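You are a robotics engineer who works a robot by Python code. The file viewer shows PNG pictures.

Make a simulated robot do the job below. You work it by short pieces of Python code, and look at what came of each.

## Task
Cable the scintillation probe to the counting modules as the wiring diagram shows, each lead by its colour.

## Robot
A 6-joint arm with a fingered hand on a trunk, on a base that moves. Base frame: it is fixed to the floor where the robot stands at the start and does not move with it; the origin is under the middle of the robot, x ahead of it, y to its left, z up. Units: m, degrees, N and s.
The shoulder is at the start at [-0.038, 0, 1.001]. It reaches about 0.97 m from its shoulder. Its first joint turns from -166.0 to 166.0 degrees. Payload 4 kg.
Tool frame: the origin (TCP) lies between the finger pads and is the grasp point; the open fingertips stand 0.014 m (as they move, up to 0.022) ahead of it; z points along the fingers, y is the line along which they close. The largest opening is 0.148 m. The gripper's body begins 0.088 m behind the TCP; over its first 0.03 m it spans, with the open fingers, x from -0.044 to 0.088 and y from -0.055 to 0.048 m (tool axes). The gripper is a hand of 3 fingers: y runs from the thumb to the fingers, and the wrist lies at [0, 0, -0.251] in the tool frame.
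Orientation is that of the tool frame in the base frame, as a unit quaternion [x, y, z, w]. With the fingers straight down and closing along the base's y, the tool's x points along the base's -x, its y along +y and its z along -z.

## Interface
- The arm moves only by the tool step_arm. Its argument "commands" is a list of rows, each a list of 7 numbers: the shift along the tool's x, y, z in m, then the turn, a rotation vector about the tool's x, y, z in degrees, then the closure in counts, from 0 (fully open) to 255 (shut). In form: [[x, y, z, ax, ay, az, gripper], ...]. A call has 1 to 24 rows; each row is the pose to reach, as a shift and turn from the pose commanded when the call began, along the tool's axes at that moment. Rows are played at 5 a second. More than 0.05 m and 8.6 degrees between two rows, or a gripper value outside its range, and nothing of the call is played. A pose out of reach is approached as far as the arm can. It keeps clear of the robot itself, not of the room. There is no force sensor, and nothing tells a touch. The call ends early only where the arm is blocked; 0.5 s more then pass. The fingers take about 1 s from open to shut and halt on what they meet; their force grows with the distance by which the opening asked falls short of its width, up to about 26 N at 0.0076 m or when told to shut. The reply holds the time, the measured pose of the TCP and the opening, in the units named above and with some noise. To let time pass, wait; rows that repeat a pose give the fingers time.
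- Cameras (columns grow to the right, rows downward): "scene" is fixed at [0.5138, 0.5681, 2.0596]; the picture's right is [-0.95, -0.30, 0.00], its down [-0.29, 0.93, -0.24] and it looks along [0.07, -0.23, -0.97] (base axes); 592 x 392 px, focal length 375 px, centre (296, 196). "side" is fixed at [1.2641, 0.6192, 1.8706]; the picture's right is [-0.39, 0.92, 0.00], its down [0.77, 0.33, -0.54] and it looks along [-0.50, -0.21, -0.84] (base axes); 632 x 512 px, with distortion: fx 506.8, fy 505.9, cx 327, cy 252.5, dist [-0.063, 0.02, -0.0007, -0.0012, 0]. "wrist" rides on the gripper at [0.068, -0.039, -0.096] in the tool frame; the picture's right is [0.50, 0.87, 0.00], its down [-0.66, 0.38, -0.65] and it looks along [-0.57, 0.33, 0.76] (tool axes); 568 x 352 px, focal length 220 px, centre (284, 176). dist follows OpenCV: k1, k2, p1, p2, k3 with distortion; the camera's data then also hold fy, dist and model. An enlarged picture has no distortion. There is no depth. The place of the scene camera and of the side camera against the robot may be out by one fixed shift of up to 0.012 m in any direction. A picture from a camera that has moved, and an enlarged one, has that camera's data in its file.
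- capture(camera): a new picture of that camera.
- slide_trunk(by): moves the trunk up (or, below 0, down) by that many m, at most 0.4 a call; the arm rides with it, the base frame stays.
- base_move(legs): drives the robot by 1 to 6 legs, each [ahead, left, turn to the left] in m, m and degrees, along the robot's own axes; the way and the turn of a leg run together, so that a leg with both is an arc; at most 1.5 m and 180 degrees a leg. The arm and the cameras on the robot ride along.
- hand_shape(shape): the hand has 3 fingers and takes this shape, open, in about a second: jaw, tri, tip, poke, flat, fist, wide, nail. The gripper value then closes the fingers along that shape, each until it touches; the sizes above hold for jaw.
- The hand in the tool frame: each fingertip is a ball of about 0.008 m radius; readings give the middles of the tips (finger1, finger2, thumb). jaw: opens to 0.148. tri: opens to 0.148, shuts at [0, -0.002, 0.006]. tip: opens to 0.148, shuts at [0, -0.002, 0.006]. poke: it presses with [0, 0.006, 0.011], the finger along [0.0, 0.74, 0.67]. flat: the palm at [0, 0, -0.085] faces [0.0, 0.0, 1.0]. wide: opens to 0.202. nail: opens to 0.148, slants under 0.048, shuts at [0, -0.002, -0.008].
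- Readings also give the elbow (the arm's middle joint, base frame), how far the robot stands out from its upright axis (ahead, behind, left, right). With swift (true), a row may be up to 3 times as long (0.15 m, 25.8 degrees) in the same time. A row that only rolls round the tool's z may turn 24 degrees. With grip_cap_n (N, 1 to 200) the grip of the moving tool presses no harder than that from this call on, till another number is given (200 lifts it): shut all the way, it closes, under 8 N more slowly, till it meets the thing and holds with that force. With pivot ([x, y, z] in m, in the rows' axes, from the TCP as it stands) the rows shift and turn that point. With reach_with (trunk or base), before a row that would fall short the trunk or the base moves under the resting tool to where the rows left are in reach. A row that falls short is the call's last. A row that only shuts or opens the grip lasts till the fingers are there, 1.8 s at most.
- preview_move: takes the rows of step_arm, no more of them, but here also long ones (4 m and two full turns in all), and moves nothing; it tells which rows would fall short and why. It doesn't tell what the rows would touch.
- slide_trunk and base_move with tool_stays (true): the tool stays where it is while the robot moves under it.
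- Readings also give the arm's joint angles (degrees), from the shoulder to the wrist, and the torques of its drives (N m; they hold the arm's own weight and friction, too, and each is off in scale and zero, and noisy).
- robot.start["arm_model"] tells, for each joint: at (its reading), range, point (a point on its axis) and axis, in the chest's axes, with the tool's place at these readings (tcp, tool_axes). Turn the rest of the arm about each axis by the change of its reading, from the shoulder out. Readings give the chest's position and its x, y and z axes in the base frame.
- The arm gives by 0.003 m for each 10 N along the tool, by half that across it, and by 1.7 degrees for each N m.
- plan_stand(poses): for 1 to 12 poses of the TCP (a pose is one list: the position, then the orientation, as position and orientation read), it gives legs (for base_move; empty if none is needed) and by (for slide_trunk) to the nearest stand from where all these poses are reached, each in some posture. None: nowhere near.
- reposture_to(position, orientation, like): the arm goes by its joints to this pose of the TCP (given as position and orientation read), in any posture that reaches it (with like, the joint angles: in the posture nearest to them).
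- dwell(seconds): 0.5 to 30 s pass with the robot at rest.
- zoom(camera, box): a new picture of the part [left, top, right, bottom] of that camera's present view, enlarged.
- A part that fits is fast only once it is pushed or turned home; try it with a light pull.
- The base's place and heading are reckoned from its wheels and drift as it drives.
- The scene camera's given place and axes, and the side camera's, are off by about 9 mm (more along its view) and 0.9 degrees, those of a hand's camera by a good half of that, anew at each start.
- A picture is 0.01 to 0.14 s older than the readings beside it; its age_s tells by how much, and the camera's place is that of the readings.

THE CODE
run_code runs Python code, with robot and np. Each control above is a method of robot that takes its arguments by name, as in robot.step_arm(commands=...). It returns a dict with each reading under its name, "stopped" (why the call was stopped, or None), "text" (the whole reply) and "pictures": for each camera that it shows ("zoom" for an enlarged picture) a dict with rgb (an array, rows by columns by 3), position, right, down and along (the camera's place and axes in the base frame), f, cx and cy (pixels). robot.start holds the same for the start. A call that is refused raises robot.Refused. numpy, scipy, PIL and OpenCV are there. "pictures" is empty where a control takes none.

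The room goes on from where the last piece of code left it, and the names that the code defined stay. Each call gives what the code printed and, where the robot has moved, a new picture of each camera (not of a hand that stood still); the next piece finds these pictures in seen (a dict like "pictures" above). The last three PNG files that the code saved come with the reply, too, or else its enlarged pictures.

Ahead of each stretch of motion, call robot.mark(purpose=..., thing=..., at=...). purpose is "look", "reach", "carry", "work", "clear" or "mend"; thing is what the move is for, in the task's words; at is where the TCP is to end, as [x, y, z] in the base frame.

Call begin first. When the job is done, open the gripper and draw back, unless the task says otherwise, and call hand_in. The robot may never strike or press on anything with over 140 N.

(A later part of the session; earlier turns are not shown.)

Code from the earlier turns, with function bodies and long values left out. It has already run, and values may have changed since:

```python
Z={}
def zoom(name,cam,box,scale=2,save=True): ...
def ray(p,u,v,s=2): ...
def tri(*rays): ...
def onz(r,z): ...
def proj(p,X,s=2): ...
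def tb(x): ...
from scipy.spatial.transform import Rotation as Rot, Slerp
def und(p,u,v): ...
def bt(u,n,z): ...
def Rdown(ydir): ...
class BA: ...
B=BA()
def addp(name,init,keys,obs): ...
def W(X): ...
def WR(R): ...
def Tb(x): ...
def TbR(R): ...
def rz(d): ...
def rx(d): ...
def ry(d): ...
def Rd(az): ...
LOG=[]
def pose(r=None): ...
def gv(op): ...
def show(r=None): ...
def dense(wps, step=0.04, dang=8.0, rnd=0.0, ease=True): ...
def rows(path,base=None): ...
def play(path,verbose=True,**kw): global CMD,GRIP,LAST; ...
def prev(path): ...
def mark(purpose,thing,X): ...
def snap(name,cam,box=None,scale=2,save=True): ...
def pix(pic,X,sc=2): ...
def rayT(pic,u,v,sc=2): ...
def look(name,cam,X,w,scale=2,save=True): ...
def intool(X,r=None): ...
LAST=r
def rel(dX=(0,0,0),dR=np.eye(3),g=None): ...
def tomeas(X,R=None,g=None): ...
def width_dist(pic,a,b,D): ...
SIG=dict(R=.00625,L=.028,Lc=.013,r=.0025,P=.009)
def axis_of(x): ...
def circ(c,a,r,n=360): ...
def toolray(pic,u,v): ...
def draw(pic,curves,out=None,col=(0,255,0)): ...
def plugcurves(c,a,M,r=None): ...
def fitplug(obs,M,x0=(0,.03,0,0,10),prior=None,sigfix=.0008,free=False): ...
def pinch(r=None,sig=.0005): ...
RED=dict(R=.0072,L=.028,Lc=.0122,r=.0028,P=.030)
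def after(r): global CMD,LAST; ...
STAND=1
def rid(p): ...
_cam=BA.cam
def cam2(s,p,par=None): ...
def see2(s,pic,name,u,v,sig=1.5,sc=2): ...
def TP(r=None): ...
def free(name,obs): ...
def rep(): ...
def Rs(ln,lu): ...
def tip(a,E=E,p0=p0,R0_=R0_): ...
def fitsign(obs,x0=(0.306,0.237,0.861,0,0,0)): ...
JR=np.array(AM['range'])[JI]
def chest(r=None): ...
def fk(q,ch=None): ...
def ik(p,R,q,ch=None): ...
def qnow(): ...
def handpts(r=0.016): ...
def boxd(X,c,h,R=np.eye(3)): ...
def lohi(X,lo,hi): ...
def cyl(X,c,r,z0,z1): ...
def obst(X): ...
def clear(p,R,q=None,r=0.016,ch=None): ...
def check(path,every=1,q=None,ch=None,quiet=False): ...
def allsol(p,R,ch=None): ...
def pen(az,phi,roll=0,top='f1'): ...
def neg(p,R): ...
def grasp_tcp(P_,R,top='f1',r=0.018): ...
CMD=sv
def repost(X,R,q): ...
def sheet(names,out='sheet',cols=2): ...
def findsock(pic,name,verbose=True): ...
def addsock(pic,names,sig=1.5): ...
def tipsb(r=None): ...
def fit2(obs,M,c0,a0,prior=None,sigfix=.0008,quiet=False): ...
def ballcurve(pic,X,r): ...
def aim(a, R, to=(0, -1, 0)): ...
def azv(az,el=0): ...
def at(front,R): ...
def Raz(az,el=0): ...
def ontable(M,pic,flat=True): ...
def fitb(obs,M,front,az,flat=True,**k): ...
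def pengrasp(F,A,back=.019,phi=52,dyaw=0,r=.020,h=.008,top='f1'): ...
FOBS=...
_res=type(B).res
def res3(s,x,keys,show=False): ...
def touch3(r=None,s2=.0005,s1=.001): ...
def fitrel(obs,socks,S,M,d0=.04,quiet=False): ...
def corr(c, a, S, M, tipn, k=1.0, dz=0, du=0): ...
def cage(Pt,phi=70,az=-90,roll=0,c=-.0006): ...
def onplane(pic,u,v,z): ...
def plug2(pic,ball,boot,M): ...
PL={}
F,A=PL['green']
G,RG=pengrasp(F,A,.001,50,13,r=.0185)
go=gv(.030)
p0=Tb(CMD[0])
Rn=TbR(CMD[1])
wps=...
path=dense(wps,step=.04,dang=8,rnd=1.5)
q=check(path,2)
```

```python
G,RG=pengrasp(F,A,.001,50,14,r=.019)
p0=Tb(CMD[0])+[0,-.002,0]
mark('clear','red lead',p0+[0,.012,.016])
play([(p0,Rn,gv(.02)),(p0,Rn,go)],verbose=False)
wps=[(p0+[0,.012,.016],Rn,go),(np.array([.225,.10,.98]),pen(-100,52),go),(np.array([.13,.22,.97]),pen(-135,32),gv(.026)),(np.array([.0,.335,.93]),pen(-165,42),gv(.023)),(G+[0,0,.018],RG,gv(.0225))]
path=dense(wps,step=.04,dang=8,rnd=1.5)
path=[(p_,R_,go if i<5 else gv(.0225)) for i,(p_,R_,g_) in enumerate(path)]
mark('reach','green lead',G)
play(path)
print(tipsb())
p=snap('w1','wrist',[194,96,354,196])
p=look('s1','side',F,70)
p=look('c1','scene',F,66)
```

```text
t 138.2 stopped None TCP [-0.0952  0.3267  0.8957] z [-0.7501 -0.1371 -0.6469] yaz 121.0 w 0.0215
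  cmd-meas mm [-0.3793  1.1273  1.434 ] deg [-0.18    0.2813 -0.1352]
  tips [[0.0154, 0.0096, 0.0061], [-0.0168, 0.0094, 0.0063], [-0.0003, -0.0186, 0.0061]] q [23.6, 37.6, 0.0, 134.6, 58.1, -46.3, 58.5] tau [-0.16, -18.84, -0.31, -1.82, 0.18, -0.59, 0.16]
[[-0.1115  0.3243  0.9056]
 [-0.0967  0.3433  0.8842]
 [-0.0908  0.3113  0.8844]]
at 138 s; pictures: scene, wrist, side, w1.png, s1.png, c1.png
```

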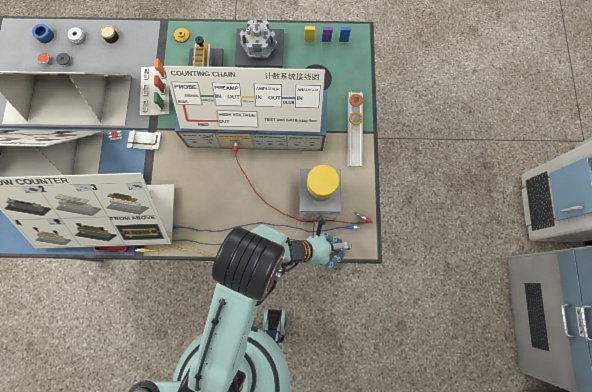

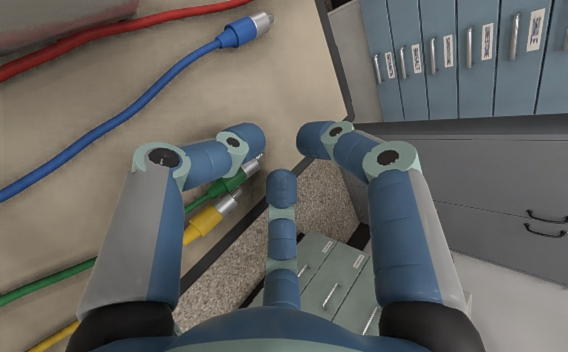

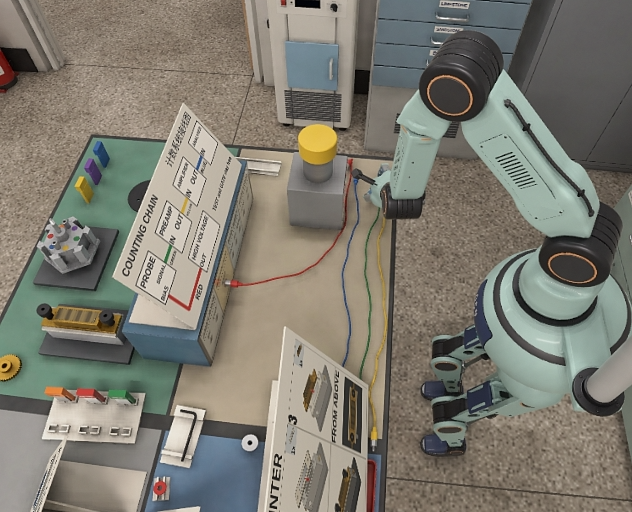

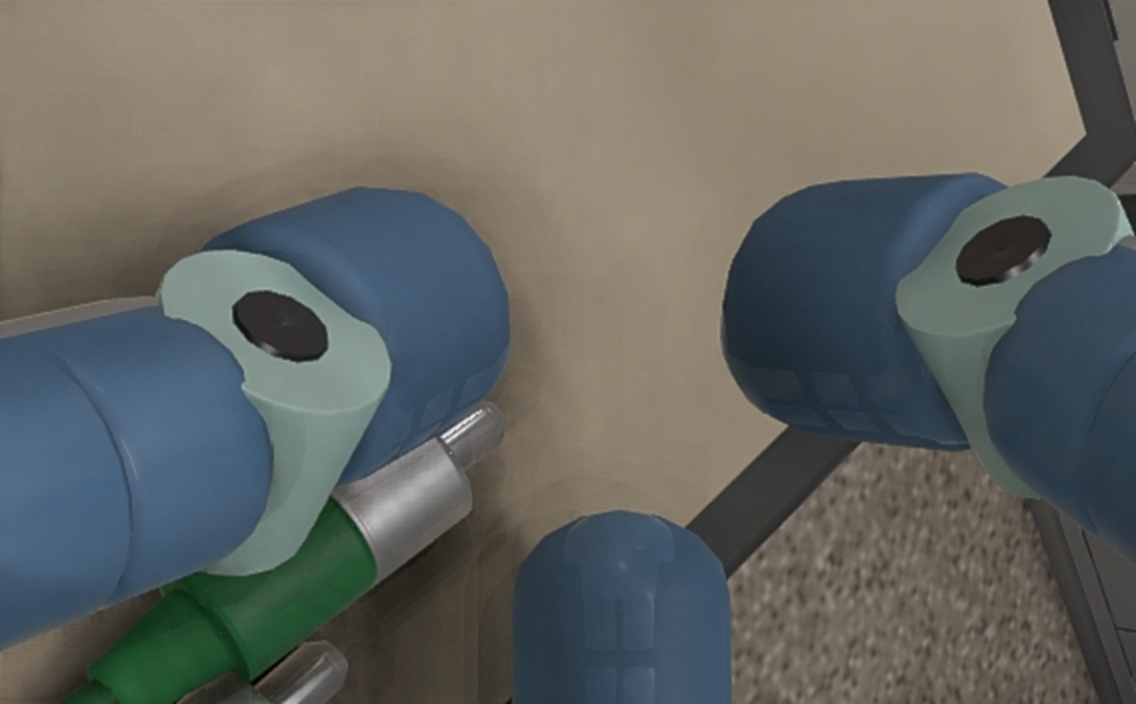

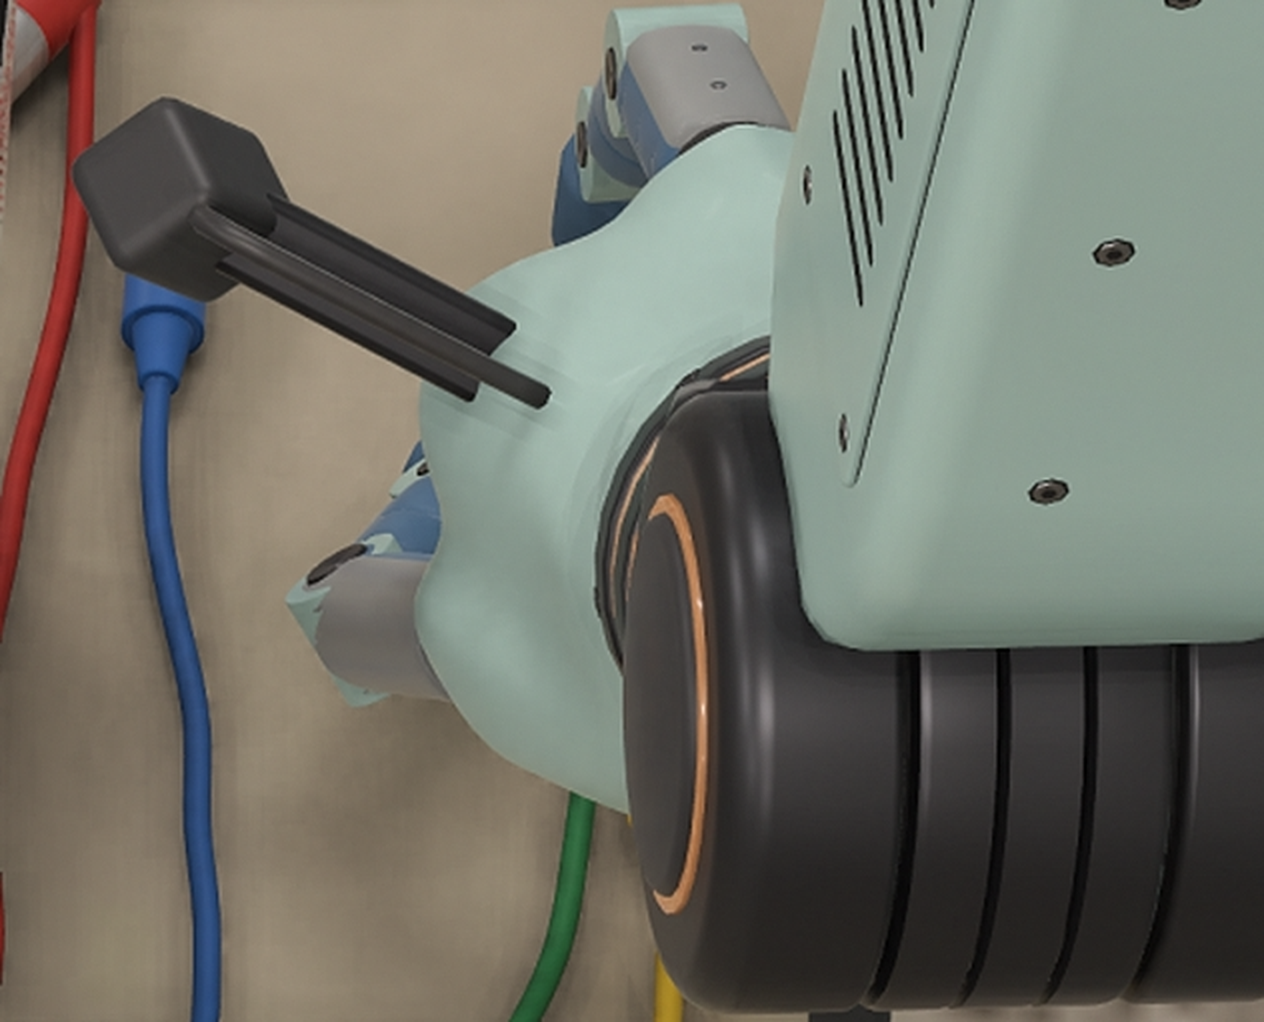

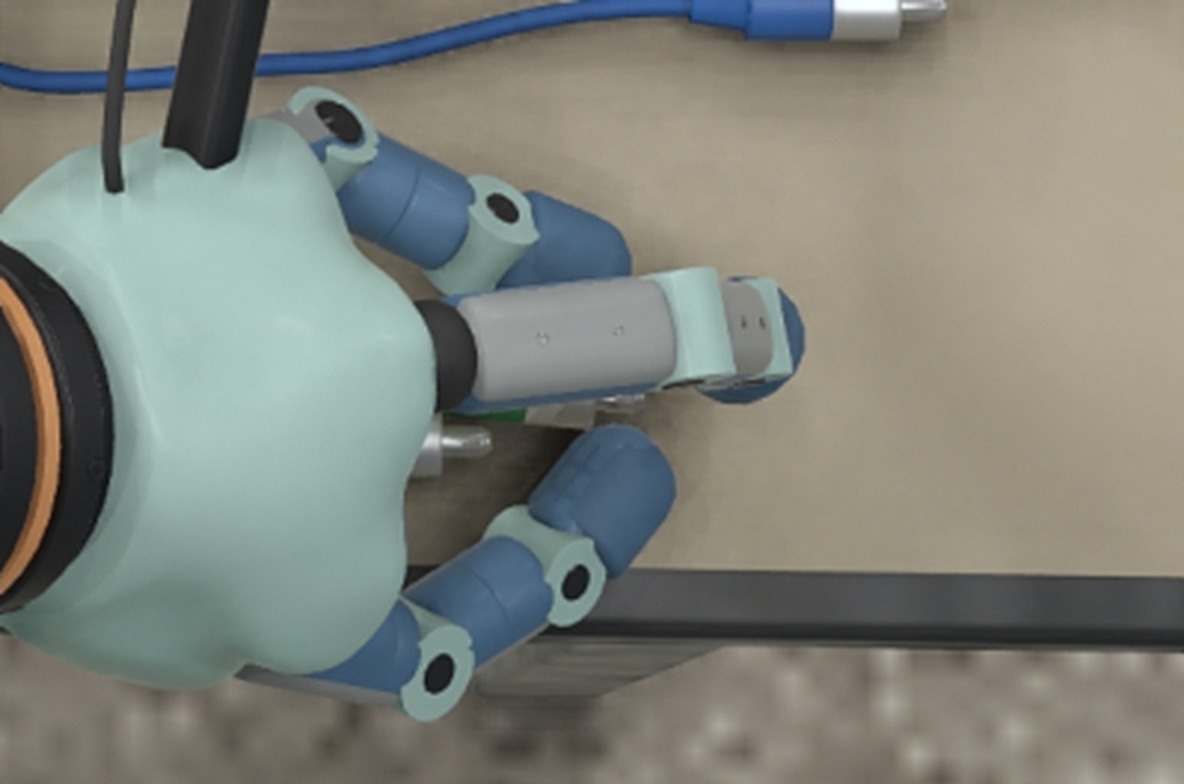

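```python
SIG.update(L=.0272,P=.0088,Lc=.012); RED.update(L=.0272,P=.0294,r=.00285)
obs=[('w1','tip',497,404),('w1','pin',455,417),('w1','pin',482,459),('w1','front',455,460),('w1','front',471,500),('w1','body',420,553),('w1','body',310,635),('w1','rear',235,645),('w1','rear',200,600),('w1','col',360,530)]
F2,A2=fitb(obs,SIG,F,176)
def midrep(F2,A2):
    T=tipsb(); m=(T[1]+T[2])/2; lt=np.cross([0,0,1],A2); print('mid along %.1f lat %.1f h %.1f'%((m-F2)@A2*1e3,(m-F2)@lt*1e3,(m[2]-.86)*1e3),'f2,th lat',((T[1:]-F2)@lt*1e3).round(1),'h',((T[1:,2]-.86)*1e3).round(1)); return (m-F2)@A2,(m-F2)@lt,m[2]-.86
midrep(F2,A2); midrep(F,A)
print('yellow tip',onplane('w1',325,665,.8662))
```

```text
tool: front [-22.6  -7.5  18. ] axis [0.421 0.531 0.735] | bench front [-0.0948  0.3317  0.8662] tip [-0.1035  0.3323  0.8663] az 176.0 el 0.3
 res [ 4.6 -1.   0.2 -1.6 -1.1  0.  -0.1  0.6 -0.2 -0.1 -0.   0.6]
   f1 along 16.4 dist 40.2 height 39.3
   f2 along 2.8 dist 21.2 height 17.9
   th along -5.2 dist 27.1 height 18.2
mid along -1.2 lat 4.3 h 24.3 f2,th lat [-11.4  20.1] h [24.2 24.4]
mid along -1.4 lat 0.8 h 24.3 f2,th lat [-15.   16.5] h [24.2 24.4]
yellow tip [-0.0753  0.3406  0.8662]
at 138 s; pictures: none, as the robot has not moved
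```

```python
T=tipsb()
draw('c1',[ballcurve('c1',t,.008) for t in T]+[circ(F+A*s,A,rr,48) for s,rr in [(0,.00625),(.0063,.0025)]])
draw('w1',[ballcurve('w1',t,.008) for t in T]+[circ(F+A*s,A,rr,48) for s,rr in [(0,.00625),(-.0272,.00625),(.0063,.0025)]])
```

```text
at 138 s; pictures: c1_o.png, w1_o.png
```

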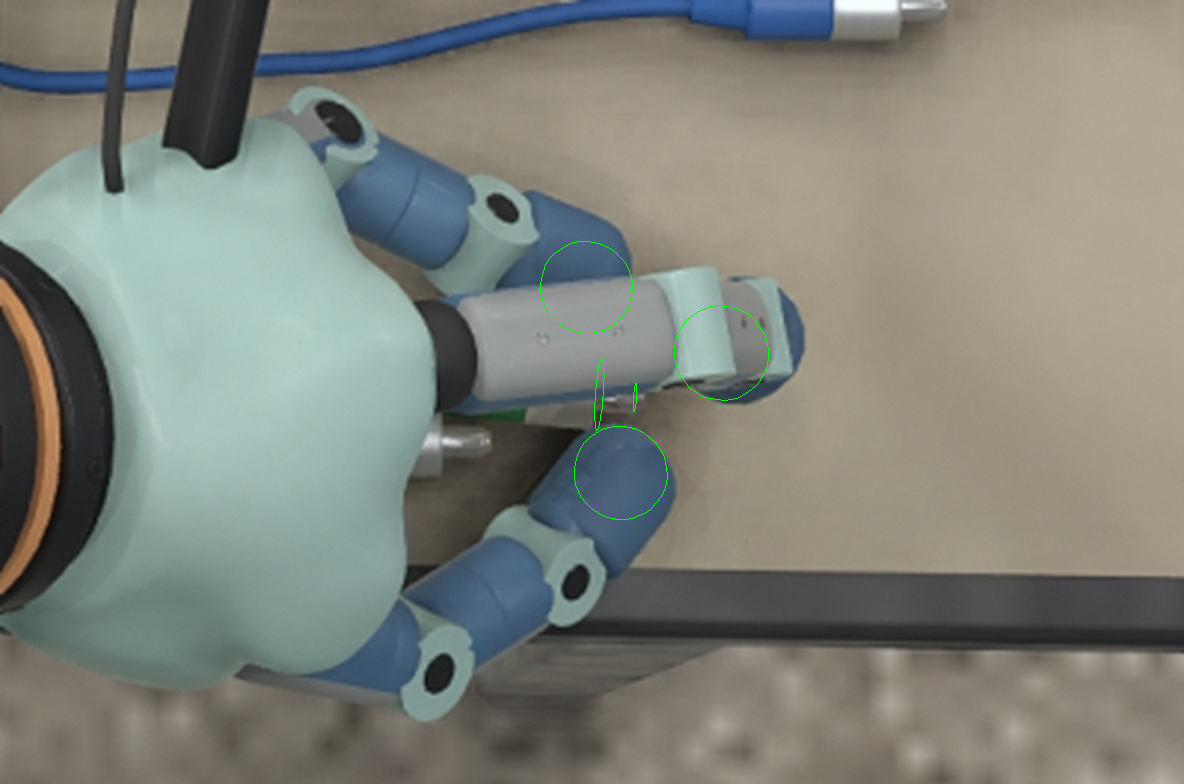

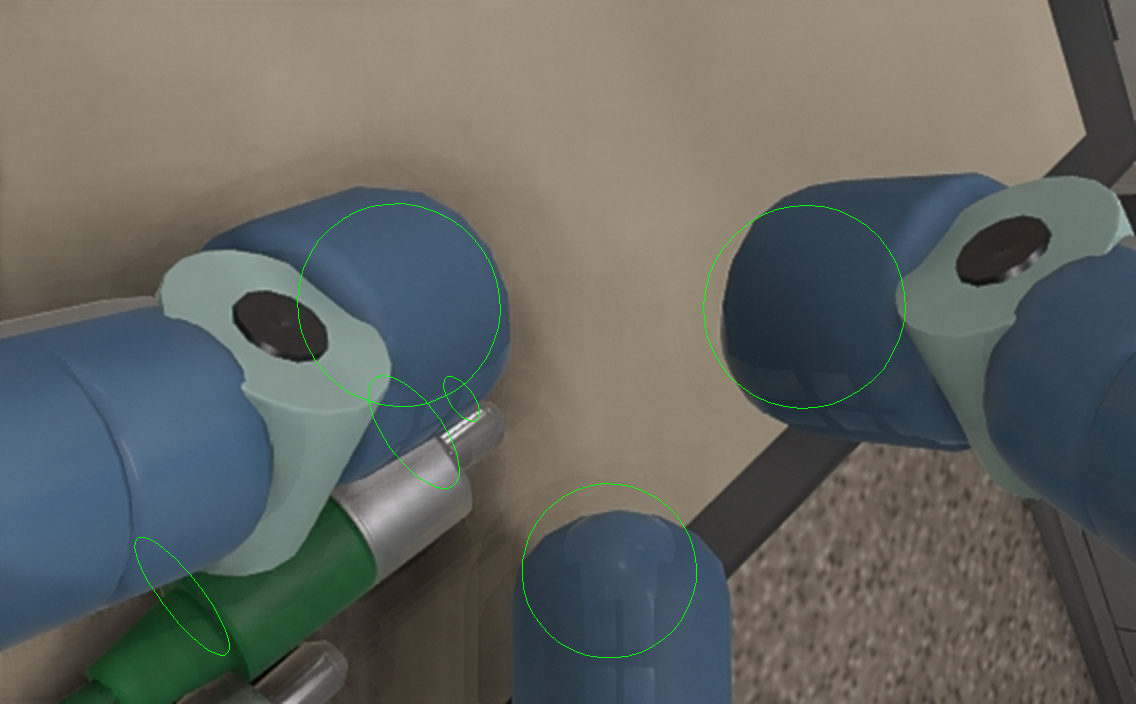

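```python
for k,p in Z.items():
    if p.get('cam')=='wrist' and p.get('read'):
        pp,Rr=pose(p['read']); print(k,p['read']['clock'],((Rr.T@(np.array(p['position'])-pp))*1000).round(1),(Rr.T@np.array(p['along'])).round(3) if k=='w1' else '')
r=robot.zoom(camera='wrist',box=[0,0,568,352]); print({k:v for k,v in r.items() if k not in('pictures',)}); print({k:v for k,v in r['pictures']['zoom'].items() if k!='rgb'}); print(LAST['position'],{k:v for k,v in LAST['pictures'].get('wrist',{}).items() if k!='rgb'})
```

```text
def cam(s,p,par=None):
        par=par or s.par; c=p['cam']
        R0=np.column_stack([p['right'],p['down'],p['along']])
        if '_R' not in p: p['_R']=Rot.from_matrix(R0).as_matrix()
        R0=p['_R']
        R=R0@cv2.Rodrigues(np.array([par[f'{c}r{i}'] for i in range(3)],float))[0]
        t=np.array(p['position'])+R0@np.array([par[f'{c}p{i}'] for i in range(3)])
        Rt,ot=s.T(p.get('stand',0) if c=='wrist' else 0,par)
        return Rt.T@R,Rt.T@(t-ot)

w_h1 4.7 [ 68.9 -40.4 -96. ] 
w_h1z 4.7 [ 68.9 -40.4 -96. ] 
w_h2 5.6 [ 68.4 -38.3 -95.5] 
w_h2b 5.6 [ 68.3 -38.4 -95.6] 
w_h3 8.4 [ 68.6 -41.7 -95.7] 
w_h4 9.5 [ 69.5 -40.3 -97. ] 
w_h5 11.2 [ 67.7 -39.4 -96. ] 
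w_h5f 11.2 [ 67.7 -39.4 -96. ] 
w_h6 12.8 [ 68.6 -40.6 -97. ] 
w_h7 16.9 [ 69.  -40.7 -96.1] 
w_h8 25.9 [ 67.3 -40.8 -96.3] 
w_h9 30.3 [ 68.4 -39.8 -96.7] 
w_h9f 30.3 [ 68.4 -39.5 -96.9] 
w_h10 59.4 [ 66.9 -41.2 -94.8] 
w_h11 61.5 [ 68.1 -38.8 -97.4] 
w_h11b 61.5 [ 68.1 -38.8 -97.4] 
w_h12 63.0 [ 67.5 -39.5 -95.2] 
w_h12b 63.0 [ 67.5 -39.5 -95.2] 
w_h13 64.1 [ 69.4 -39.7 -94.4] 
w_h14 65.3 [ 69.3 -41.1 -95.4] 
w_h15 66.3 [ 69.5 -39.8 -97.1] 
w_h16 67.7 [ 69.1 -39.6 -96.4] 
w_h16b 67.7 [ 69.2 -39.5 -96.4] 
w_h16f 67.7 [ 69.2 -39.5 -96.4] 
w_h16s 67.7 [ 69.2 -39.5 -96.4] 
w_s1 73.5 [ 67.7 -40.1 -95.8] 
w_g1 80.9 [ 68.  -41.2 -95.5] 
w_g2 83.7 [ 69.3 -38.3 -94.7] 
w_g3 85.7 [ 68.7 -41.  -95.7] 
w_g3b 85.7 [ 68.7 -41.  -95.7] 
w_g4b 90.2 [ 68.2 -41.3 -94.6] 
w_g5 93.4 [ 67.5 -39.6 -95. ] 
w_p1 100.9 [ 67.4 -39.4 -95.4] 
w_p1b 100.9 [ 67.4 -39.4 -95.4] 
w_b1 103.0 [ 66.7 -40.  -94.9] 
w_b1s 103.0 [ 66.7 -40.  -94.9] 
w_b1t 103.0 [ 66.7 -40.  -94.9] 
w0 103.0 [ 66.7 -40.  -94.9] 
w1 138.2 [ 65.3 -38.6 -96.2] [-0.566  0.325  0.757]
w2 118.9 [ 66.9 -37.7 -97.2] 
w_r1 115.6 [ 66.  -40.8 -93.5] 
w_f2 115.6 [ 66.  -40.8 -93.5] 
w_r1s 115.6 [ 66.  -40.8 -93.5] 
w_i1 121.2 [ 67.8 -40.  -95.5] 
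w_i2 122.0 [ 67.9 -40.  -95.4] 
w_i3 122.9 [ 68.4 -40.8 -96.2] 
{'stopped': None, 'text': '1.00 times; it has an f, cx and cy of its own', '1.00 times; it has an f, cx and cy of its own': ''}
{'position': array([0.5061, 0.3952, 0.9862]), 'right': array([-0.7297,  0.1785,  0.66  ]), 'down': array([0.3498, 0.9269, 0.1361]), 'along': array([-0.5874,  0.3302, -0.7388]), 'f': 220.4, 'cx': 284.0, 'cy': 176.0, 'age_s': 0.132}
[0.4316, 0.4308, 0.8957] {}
at 138 s; pictures: 279_zoom.png
```

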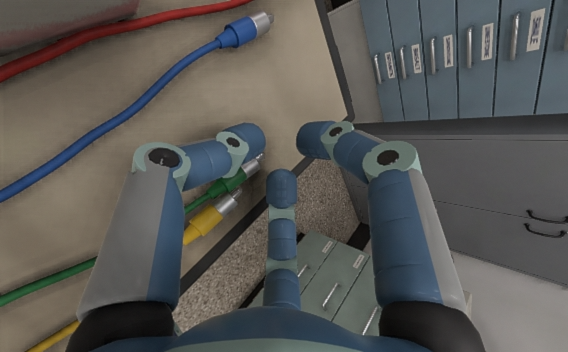

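```python
seenc={}
for k,p in Z.items():
    if p.get('cam')=='wrist' and p.get('read'):
        pp,Rr=pose(p['read']); seenc[p['read']['clock']]=(Rr.T@(np.array(p['position'])-pp),Rr.T@np.column_stack([p['right'],p['down'],p['along']]))
MT=np.mean([v[0] for v in seenc.values()],0); MRs=Rot.from_matrix([v[1] for v in seenc.values()]); MR=MRs.mean().as_matrix()
print(MT,np.std([v[0] for v in seenc.values()],0),np.degrees((MRs*MRs.mean().inv()).as_rotvec()).std(0)); print(MR)
MT=(MT+np.array([.068,-.0393,-.096]))/2
def campose(p):
    R0=Rot.from_matrix(np.column_stack([p['right'],p['down'],p['along']])).as_matrix(); Rr=R0@MR.T; return np.array(p['position'])-Rr@MT,Rr
def res3(s,x,keys,show=False):
    out=_res(s,x,keys,show); par=dict(zip(keys,x)); e=[]
    for pic,Xt,u in FOBS:
        p=Z[pic]; R,t=_cam(s,p,par); Rt,ot=s.T(p['stand'],par); pp,Rr=campose(p); X=Rt.T@(pp+Rr@Xt-ot); d=R.T@(X-t)
        e.append((p['cx']+p['f']*d[0]/d[2]-u/2)/p['f']*d[2]/.0003)
    if show: print('finger',np.round(e,1))
    return np.r_[out,e]
type(B).res=res3
for pic,uv in (('w_i1',(604,265)),('w_i2',(673,118)),('w_i3',(602,138)),('s_i2',(380,474)),('d_i2',(598,236))): B.see(pic,'hv out',*uv,2)
B.solve(); rep()
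print({k:round(v*1000,1) for k,v in B.par.items() if k.startswith('R') and 't' in k})
```

```text
[ 0.0681 -0.04   -0.0958] [0.001  0.001  0.0009] [0.0991 0.0922 0.0707]
[[ 0.5003 -0.6556 -0.5656]
 [ 0.8659  0.3786  0.327 ]
 [-0.0002 -0.6533  0.7571]]
s_mod1 bin top ff px [-1.6  6.9] mm [-0.4  1.6]
d_h2 fix px [ 0.7 10.4] mm [0.2 2.3]
finger [-0.2  0.2  0.3 -0.3]
cost 86.4 n 414
scene [-11.4026   4.9158   1.6698] [-0.4157 -0.0166 -0.1683]
side [-3.1099  0.7266 -6.1201] [0.4865 0.7263 0.2287]
wrist [ 2.8822  5.0093 -2.8907] [ 0.1731 -0.5063  0.5638]
{'ox0': (0.6055, 0.0009), 'oy0': (0.1409, 0.0007), 'ot0': (0.2827, 0.0022), 'zt': (0.8595, 0.0006), 'pu1': (0.0354, 0.0007), 'pn1': (0.2353, 0.0004), 'pz': (0.997, 0.0007), 'pu0': (-0.0825, 0.0007), 'bu1': (0.4187, 0.0009), 'bz': (0.9986, 0.0008), 'bu0': (-0.0386, 0.0007), 'su1': (0.5178, 0.0012), 'sn': (0.0891, 0.001), 'sz': (1.1227, 0.0018), 'su0': (0.0976, 0.0009), 'sz0': (0.8641, 0.002), 'zs': (0.9133, 0.0005), 'pn0': (0.1073, 0.0005), 'bn0': (-0.1475, 0.0007), 'zp': (0.9134, 0.0007), 'zB': (0.8678, 0.0007), 'ox1': (0.6194, 0.0007), 'oy1': (0.1481, 0.0006), 'ot1': (0.3032, 0.0018), 'zdom': (0.8664, 0.0009), 'pnf': (0.2362, 0.0004), 'rb3z': (0.8668, 0.0004)}
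{'R4.7t0': np.float64(-0.1), 'R4.7t1': np.float64(-0.7), 'R4.7t2': np.float64(-0.0), 'R5.6t0': np.float64(-0.4), 'R5.6t1': np.float64(0.9), 'R5.6t2': np.float64(0.0), 'R59.4t0': np.float64(0.2), 'R59.4t1': np.float64(-0.8), 'R59.4t2': np.float64(0.4), 'R30.3t0': np.float64(-0.1), 'R30.3t1': np.float64(0.2), 'R30.3t2': np.float64(-0.0), 'R61.5t0': np.float64(0.2), 'R61.5t1': np.float64(0.3), 'R61.5t2': np.float64(-0.6), 'R63.0t0': np.float64(0.6), 'R63.0t1': np.float64(-0.2), 'R63.0t2': np.float64(-0.3), 'R67.7t0': np.float64(-0.7), 'R67.7t1': np.float64(0.2), 'R67.7t2': np.float64(0.2), 'R80.9t0': np.float64(0.2), 'R80.9t1': np.float64(0.2), 'R80.9t2': np.float64(-0.2), 'R100.9t0': np.float64(-0.1), 'R100.9t1': np.float64(-0.7), 'R100.9t2': np.float64(0.0), 'R103.0t0': np.float64(0.5), 'R103.0t1': np.float64(0.5), 'R103.0t2': np.float64(-0.6), 'R115.6t0': np.float64(-0.4), 'R115.6t1': np.float64(-0.4), 'R115.6t2': np.float64(1.8), 'R121.2t0': np.float64(0.0), 'R121.2t1': np.float64(0.1), 'R121.2t2': np.float64(-0.1), 'R122.0t0': np.float64(-0.2), 'R122.0t1': np.float64(0.2), 'R122.0t2': np.float64(-0.1), 'R122.9t0': np.float64(-0.4), 'R122.9t1': np.float64(0.5), 'R122.9t2': np.float64(-0.2)}
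at 138 s; pictures: none, as the robot has not moved
```

```python
def fuse(p):
    rd=p['read']
    if p.get('fused'): return
    if 'rawpos' not in rd:
        rd['rawpos']=list(rd['position']); pc,Rc_=campose(p); rd['position']=list((np.array(rd['rawpos'])+pc)/2)
    if LAST['clock']==rd['clock']: LAST['position']=rd['position']
    pp,Rr=pose(rd); p['position']=pp+Rr@MT; R0=Rr@MR; p['right'],p['down'],p['along']=R0.T; p.pop('_R',None); p['fused']=True
for k,p in Z.items():
    if p.get('cam')=='wrist' and p.get('read'): fuse(p)
def snap(name,cam,box=None,scale=2,save=True):
    p=zoom(name,cam,[int(round(b)) for b in box],scale,save); p['cam']=cam;p['stand']=STAND;p['read']=LOG[-1] if LOG else None
    if cam=='wrist': fuse(p)
    return p
for k in B.prior:
    if k.startswith('R') and k[-2]=='t': B.prior[k]=(0.,.0005)
B.solve(); rep()
print({k:round(float(v*1000),1) for k,v in B.par.items() if k.startswith('R') and 't' in k})
for n_ in ['hv out','pre in','pre out','amp in','amp out','an in','bias','signal']: print(n_,B.X(n_).round(4))
PL['blue']=plug2('d_n1',(758,286),(556,286),SIG)
PL['green']=plug2('d_n1',(508,611),(303,593),SIG)
PL['yellow']=plug2('d_n1',(379,649),(175,645),SIG)
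PL['A']=plug2('d_n1',(697,75),(957,219),RED)
F,A=PL['green']
F2,A2=fitb(obs[1:],SIG,F,176); midrep(F2,A2); midrep(F,A)
T=tipsb(); draw('w1',[ballcurve('w1',t,.008) for t in T]+[circ(F+A*s,A,rr,48) for s,rr in [(0,.00625),(-.0272,.00625),(.0063,.0025)]])
```

```text
s_mod1 bin top ff px [-1.8  7.1] mm [-0.4  1.6]
d_h2 fix px [ 0.8 10.8] mm [0.2 2.4]
finger [-0.1  0.3  0.4 -0.2]
cost 80.4 n 414
scene [-10.7452   4.7602   1.4458] [-0.4219 -0.0463 -0.1791]
side [-3.383   0.4969 -6.3104] [0.4861 0.7416 0.2136]
wrist [ 2.8178  4.6931 -3.0111] [ 0.114  -0.4947  0.5387]
{'ox0': (0.6054, 0.0009), 'oy0': (0.1409, 0.0007), 'ot0': (0.283, 0.0022), 'zt': (0.8599, 0.0006), 'pu1': (0.0354, 0.0007), 'pn1': (0.2353, 0.0004), 'pz': (0.9972, 0.0006), 'pu0': (-0.0825, 0.0007), 'bu1': (0.4187, 0.0009), 'bz': (0.999, 0.0008), 'bu0': (-0.0385, 0.0007), 'su1': (0.5179, 0.0011), 'sn': (0.089, 0.001), 'sz': (1.1229, 0.0018), 'su0': (0.0974, 0.0009), 'sz0': (0.8643, 0.002), 'zs': (0.9137, 0.0005), 'pn0': (0.1073, 0.0005), 'bn0': (-0.1475, 0.0007), 'zp': (0.9139, 0.0006), 'zB': (0.8682, 0.0007), 'ox1': (0.6196, 0.0007), 'oy1': (0.1483, 0.0006), 'ot1': (0.3033, 0.0016), 'zdom': (0.8667, 0.0008), 'pnf': (0.2363, 0.0004), 'rb3z': (0.8669, 0.0004)}
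{'R4.7t0': -0.1, 'R4.7t1': -0.3, 'R4.7t2': -0.0, 'R5.6t0': -0.1, 'R5.6t1': 0.5, 'R5.6t2': -0.0, 'R59.4t0': -0.1, 'R59.4t1': -0.1, 'R59.4t2': 0.3, 'R30.3t0': -0.1, 'R30.3t1': 0.1, 'R30.3t2': -0.0, 'R61.5t0': 0.2, 'R61.5t1': -0.2, 'R61.5t2': 0.0, 'R63.0t0': 0.5, 'R63.0t1': -0.2, 'R63.0t2': -0.3, 'R67.7t0': -0.3, 'R67.7t1': -0.0, 'R67.7t2': 0.2, 'R80.9t0': 0.1, 'R80.9t1': 0.4, 'R80.9t2': -0.2, 'R100.9t0': -0.0, 'R100.9t1': -0.4, 'R100.9t2': -0.2, 'R103.0t0': 0.2, 'R103.0t1': 0.4, 'R103.0t2': -0.6, 'R115.6t0': -0.2, 'R115.6t1': -0.2, 'R115.6t2': 0.7, 'R121.2t0': 0.0, 'R121.2t1': -0.0, 'R121.2t2': -0.0, 'R122.0t0': -0.2, 'R122.0t1': 0.1, 'R122.0t2': -0.0, 'R122.9t0': -0.2, 'R122.9t1': 0.3, 'R122.9t2': -0.2}
hv out [0.2454 0.     0.9137]
pre in [0.1355 0.     0.9137]
pre out [0.0996 0.     0.9137]
amp in [0.3809 0.     0.9137]
amp out [0.3307 0.     0.9137]
an in [0.     0.     0.9137]
bias [0.0037 0.2363 0.9139]
signal [-0.0505  0.2363  0.9139]
front [-0.1495  0.258   0.8662] az -178.7 len 43.6
front [-0.095   0.3285  0.8662] az 176.3 len 43.8
front [-0.0677  0.3376  0.8662] az -179.8 len 43.4
front [-0.1662  0.2246  0.8672] az -28.5 len 63.6
tool: front [-20.5 -10.1  17.7] axis [0.405 0.539 0.739] | bench front [-0.0935  0.3288  0.8661] tip [-0.1023  0.3295  0.8661] az 175.1 el -0.3
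 res [-0.5 -0.3 -0.9 -0.4 -0.2  0.1  1.  -0.1  0.3 -0.3 -0.4]
   f1 along 16.6 dist 39.2 height 38.8
   f2 along 3.6 dist 22.6 height 17.3
   th along -5.0 dist 24.3 height 17.6
mid along -0.7 lat 1.1 h 23.6 f2,th lat [-14.5  16.8] h [23.5 23.7]
mid along -2.1 lat 0.8 h 23.6 f2,th lat [-14.9  16.6] h [23.5 23.7]
at 138 s; pictures: w1_o.png
```

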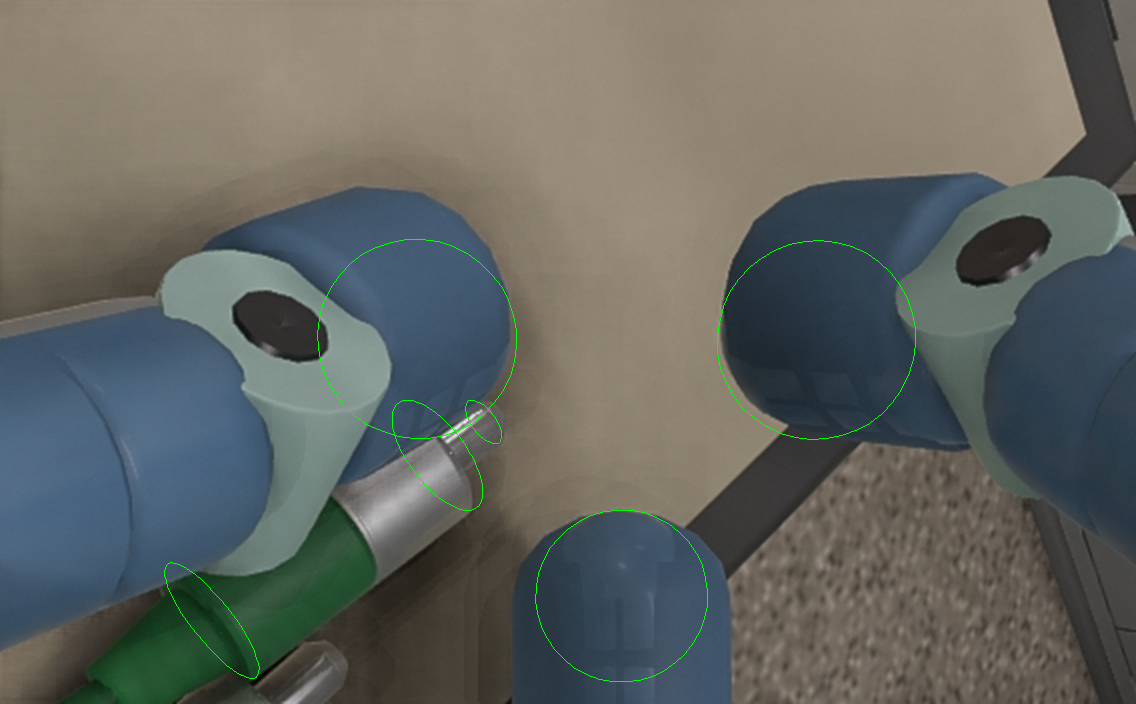

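```python
F2=(F+F2)/2; A2=azv(175.7); lt=np.cross([0,0,1],A2)
d1=-.0008*lt+np.array([0,0,-.0146]); dR=rz(-2)
path=[rel(d1*.6),rel(d1-A2*.002),rel(d1-A2*.008,rz(-1)),rel(d1-A2*.015,dR),rel(d1-A2*.020,dR)]
play(path); 
p=snap('w1','wrist',[194,96,354,196])
midrep(F2,A2)
p=look('c1','scene',F,66)
```

```text
t 139.5 stopped None TCP [-0.0751  0.3251  0.8803] z [-0.7545 -0.1109 -0.6469] yaz 118.9 w 0.0214
  cmd-meas mm [-0.2816  1.1029  2.234 ] deg [-0.1213  0.2907 -0.1222]
  tips [[0.0154, 0.0096, 0.0061], [-0.0173, 0.0096, 0.0064], [-0.0003, -0.0186, 0.0061]] q [19.7, 40.1, 0.0, 133.9, 62.8, -47.8, 60.4] tau [0.32, -19.84, -0.33, -1.94, 0.25, -0.51, 0.03]
mid along -21.1 lat 0.8 h 9.2 f2,th lat [-15.3  16.8] h [8.9 9.5]
at 140 s; pictures: scene, wrist, side, w1.png, c1.png
```

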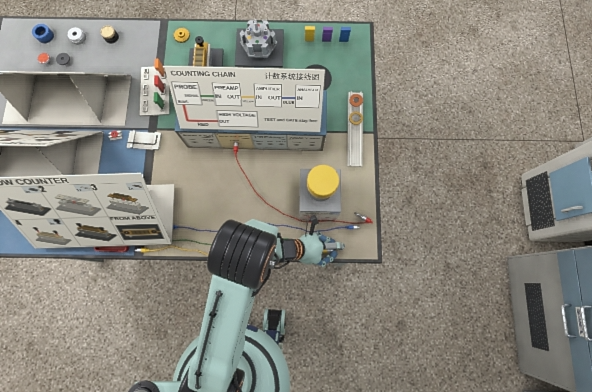

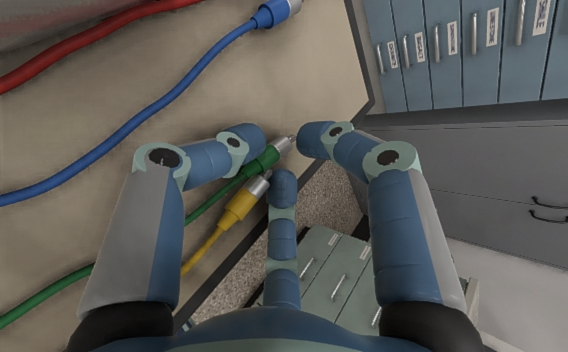

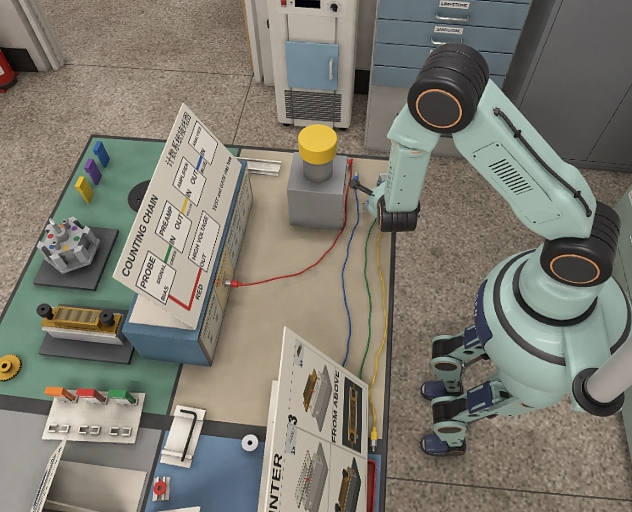

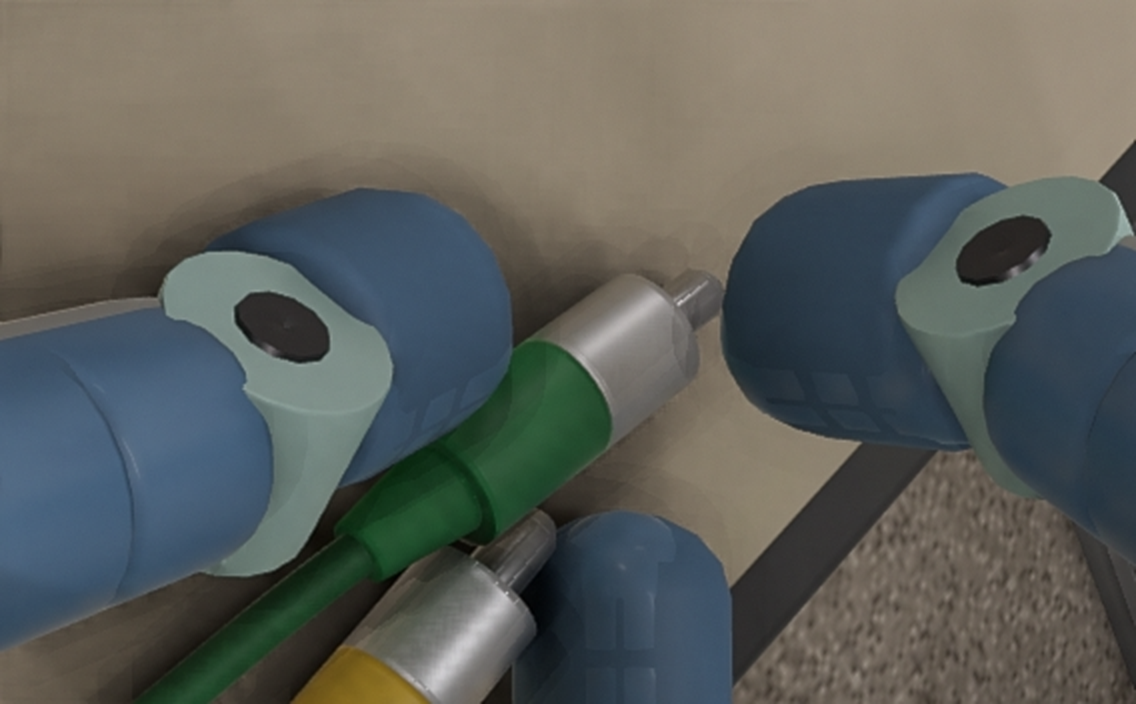

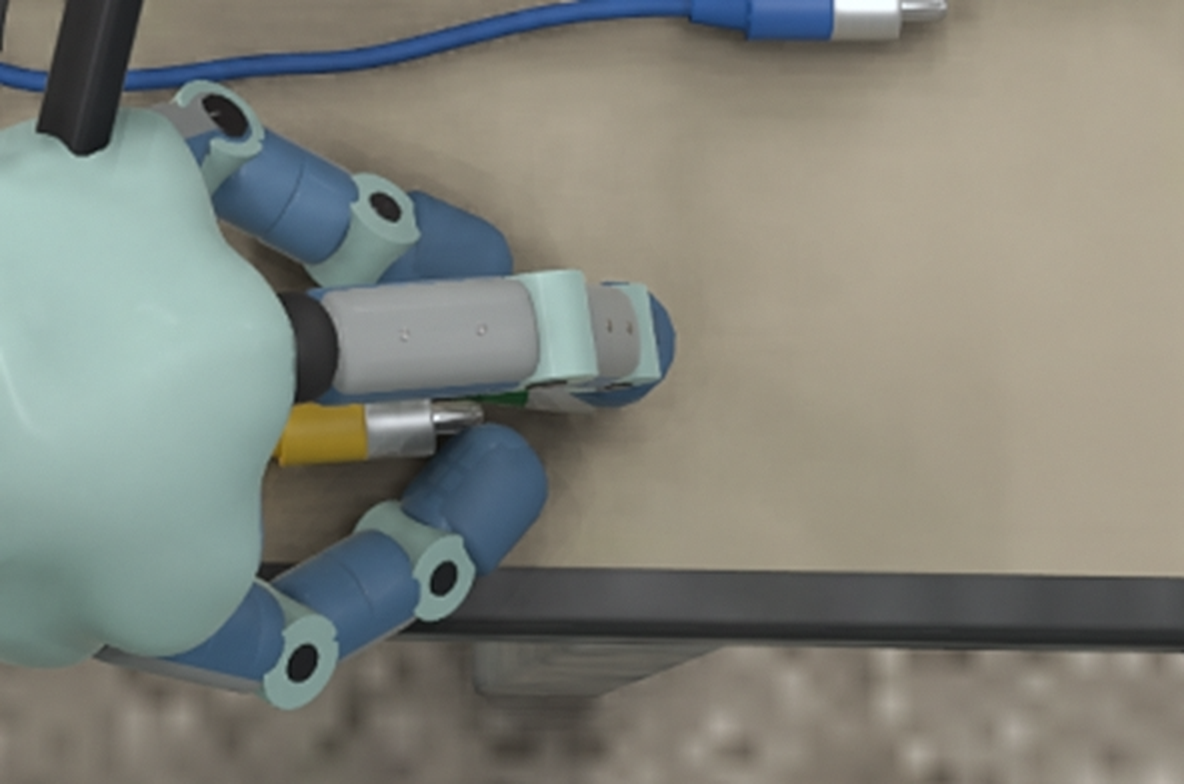

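```python
obs=[('w1','pin',680,275),('w1','pin',705,323),('w1','front',640,275),('w1','front',690,322),('w1','front',697,365),('w1','body',570,312),('w1','body',660,409),('w1','body',540,507),('w1','rear',485,500),('w1','rear',455,455),('w1','col',590,375)]
F2,A2=fitb(obs,SIG,F2,180); midrep(F2,A2)
yt=onplane('w1',535,535,.8662); print('yellow ball',yt,onplane('c1',470,415,.8662),(yt-F2)@A2, tipsb())
```

```text
tool: front [-0.3  3.1 24.1] axis [0.426 0.515 0.744] | bench front [-0.0943  0.3256  0.8662] tip [-0.1031  0.3264  0.8662] az 175.0 el -0.2
 res [ 0.4  0.1  0.4  0.2 -1.5 -1.7 -0.1  0.1 -0.2  0.7 -0.2 -0.2 -0.3]
   f1 along -3.4 dist 24.6 height 24.5
   f2 along -17.1 dist 18.8 height 2.7
   th along -24.6 dist 13.9 height 3.3
mid along -20.8 lat -2.5 h 9.2 f2,th lat [-18.6  13.5] h [8.9 9.5]
yellow ball [-0.0728  0.3327  0.8662] [-0.0725  0.3327  0.8662] -0.020802325071225387 [[-0.0912  0.3237  0.8907]
 [-0.0757  0.3426  0.8689]
 [-0.071   0.31    0.8695]]
at 140 s; pictures: none, as the robot has not moved
```

```python
lt=np.cross([0,0,1],A2); d1=A2*.007+lt*.0005; d2=A2*.007+lt*.0025+[0,0,-.0015]; d3=d2+[0,0,-.0012]; g=gv(.004)
path=[rel(d1),rel(d2),rel(d3,g=g)]+[rel(d3,g=g)]*4+[rel(d3+[0,0,z],g=g) for z in (.003,.008,.014)]
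play(path,grip_cap_n=6)
p=snap('w1','wrist',[214,86,374,186])
```

```text
t 142.1 stopped None TCP [-0.0827  0.3218  0.8918] z [-0.7545 -0.1109 -0.6469] yaz 118.9 w 0.0062
  cmd-meas mm [0.1517 2.4973 2.0132] deg [-0.1213  0.2907 -0.1222]
  tips [[0.0084, 0.0048, 0.0051], [-0.009, 0.0059, 0.0041], [0.001, -0.0102, 0.0049]] q [20.7, 38.4, 0.0, 133.6, 63.4, -46.7, 57.9] tau [-0.26, -20.28, -0.28, -1.86, 0.19, -0.6, 0.01]
at 142 s; pictures: scene, wrist, side, w1.png
```

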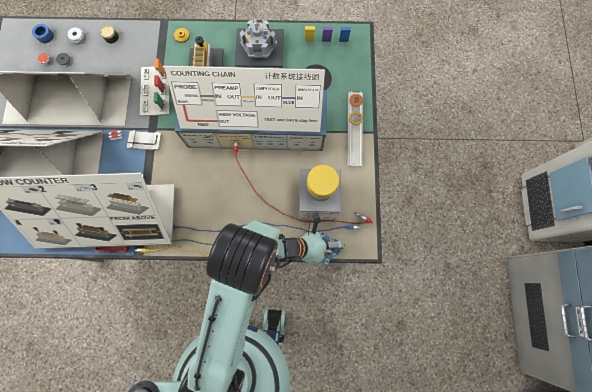

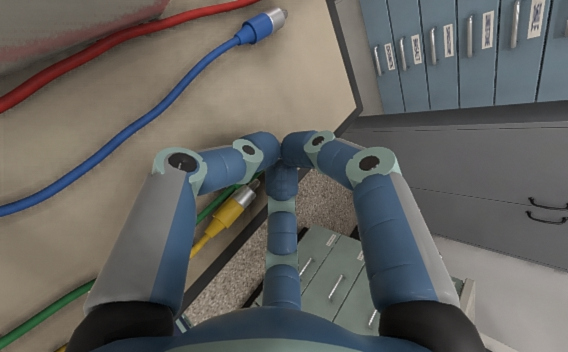

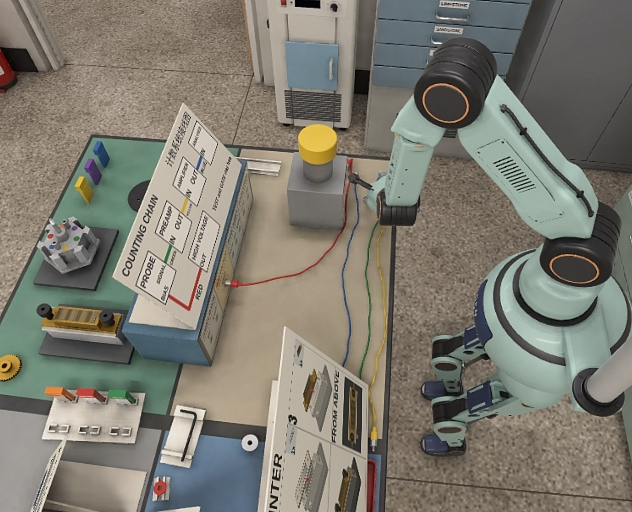

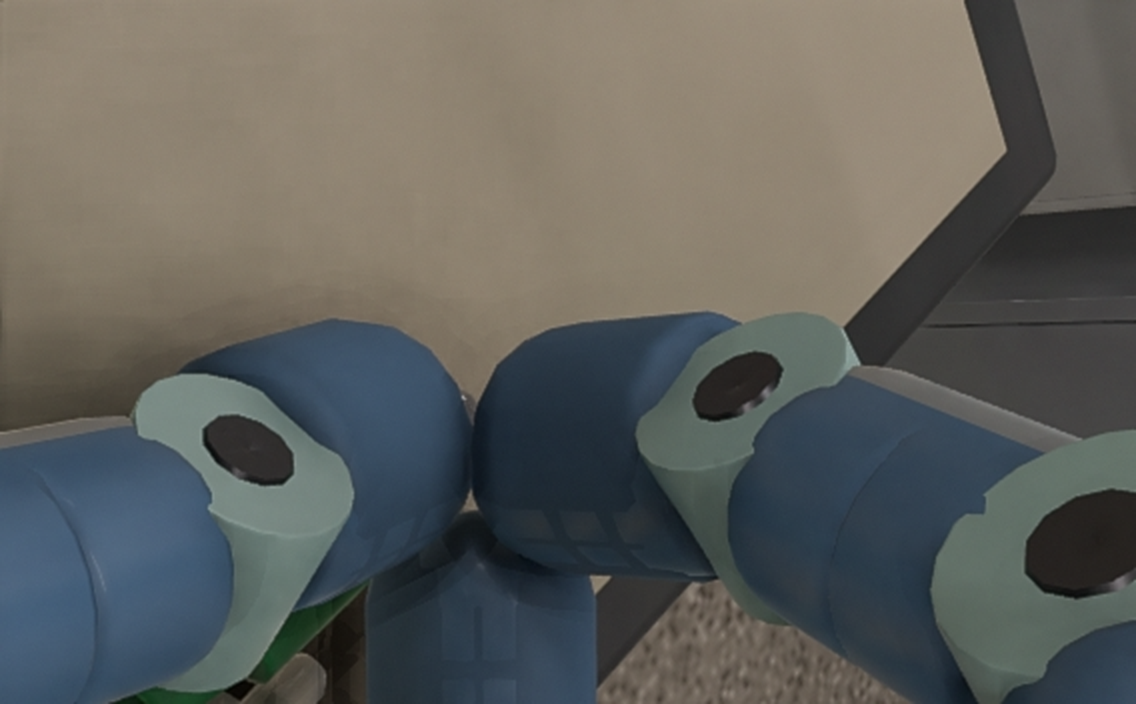

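```python
p=look('c1','scene',F,66)
p=snap('w1','wrist',[174,126,334,226])
print(tipsb()); print([(l['clock'],l['grip_width']) for l in LOG[-3:]]); print(LAST['text'])
```

```text
[[-0.0922  0.3218  0.896 ]
 [-0.0836  0.3329  0.8856]
 [-0.0818  0.314   0.8855]]
[(138.2, 0.0215), (139.5, 0.0214), (142.1, 0.0062)]
clock: 142.1
position: [0.4445, 0.4307, 0.8918]
orientation: [-0.425, 0.802, 0.016, -0.42]
grip_width: 0.0062
shape: jaw
fingertips: [[0.0084, 0.0048, 0.0051], [-0.009, 0.0059, 0.0041], [0.001, -0.0102, 0.0049]]
joint angles: [20.7, 38.4, 0.0, 133.6, 63.4, -46.7, 57.9]
joint torques: [-0.26, -20.28, -0.28, -1.86, 0.19, -0.6, 0.01]
elbow: [0.6312, 0.5642, 1.397]
joints allow a turn about the tool's z of: [110.0, -230.0]
trunk travel left (down, up): [-0.3, 0.017]
robot x, y, heading: [0.6422, 0.8411, -71.5]
stands out: [0.415, 0.26, 0.349, 0.336]
chest position: [0.624, 0.8837, 1.1564]
chest axes: [[0.3136, -0.9444, -0.0991], [0.9491, 0.3151, 0.0], [0.0312, -0.0941, 0.9951]]
at 142 s; pictures: c1.png, w1.png
```

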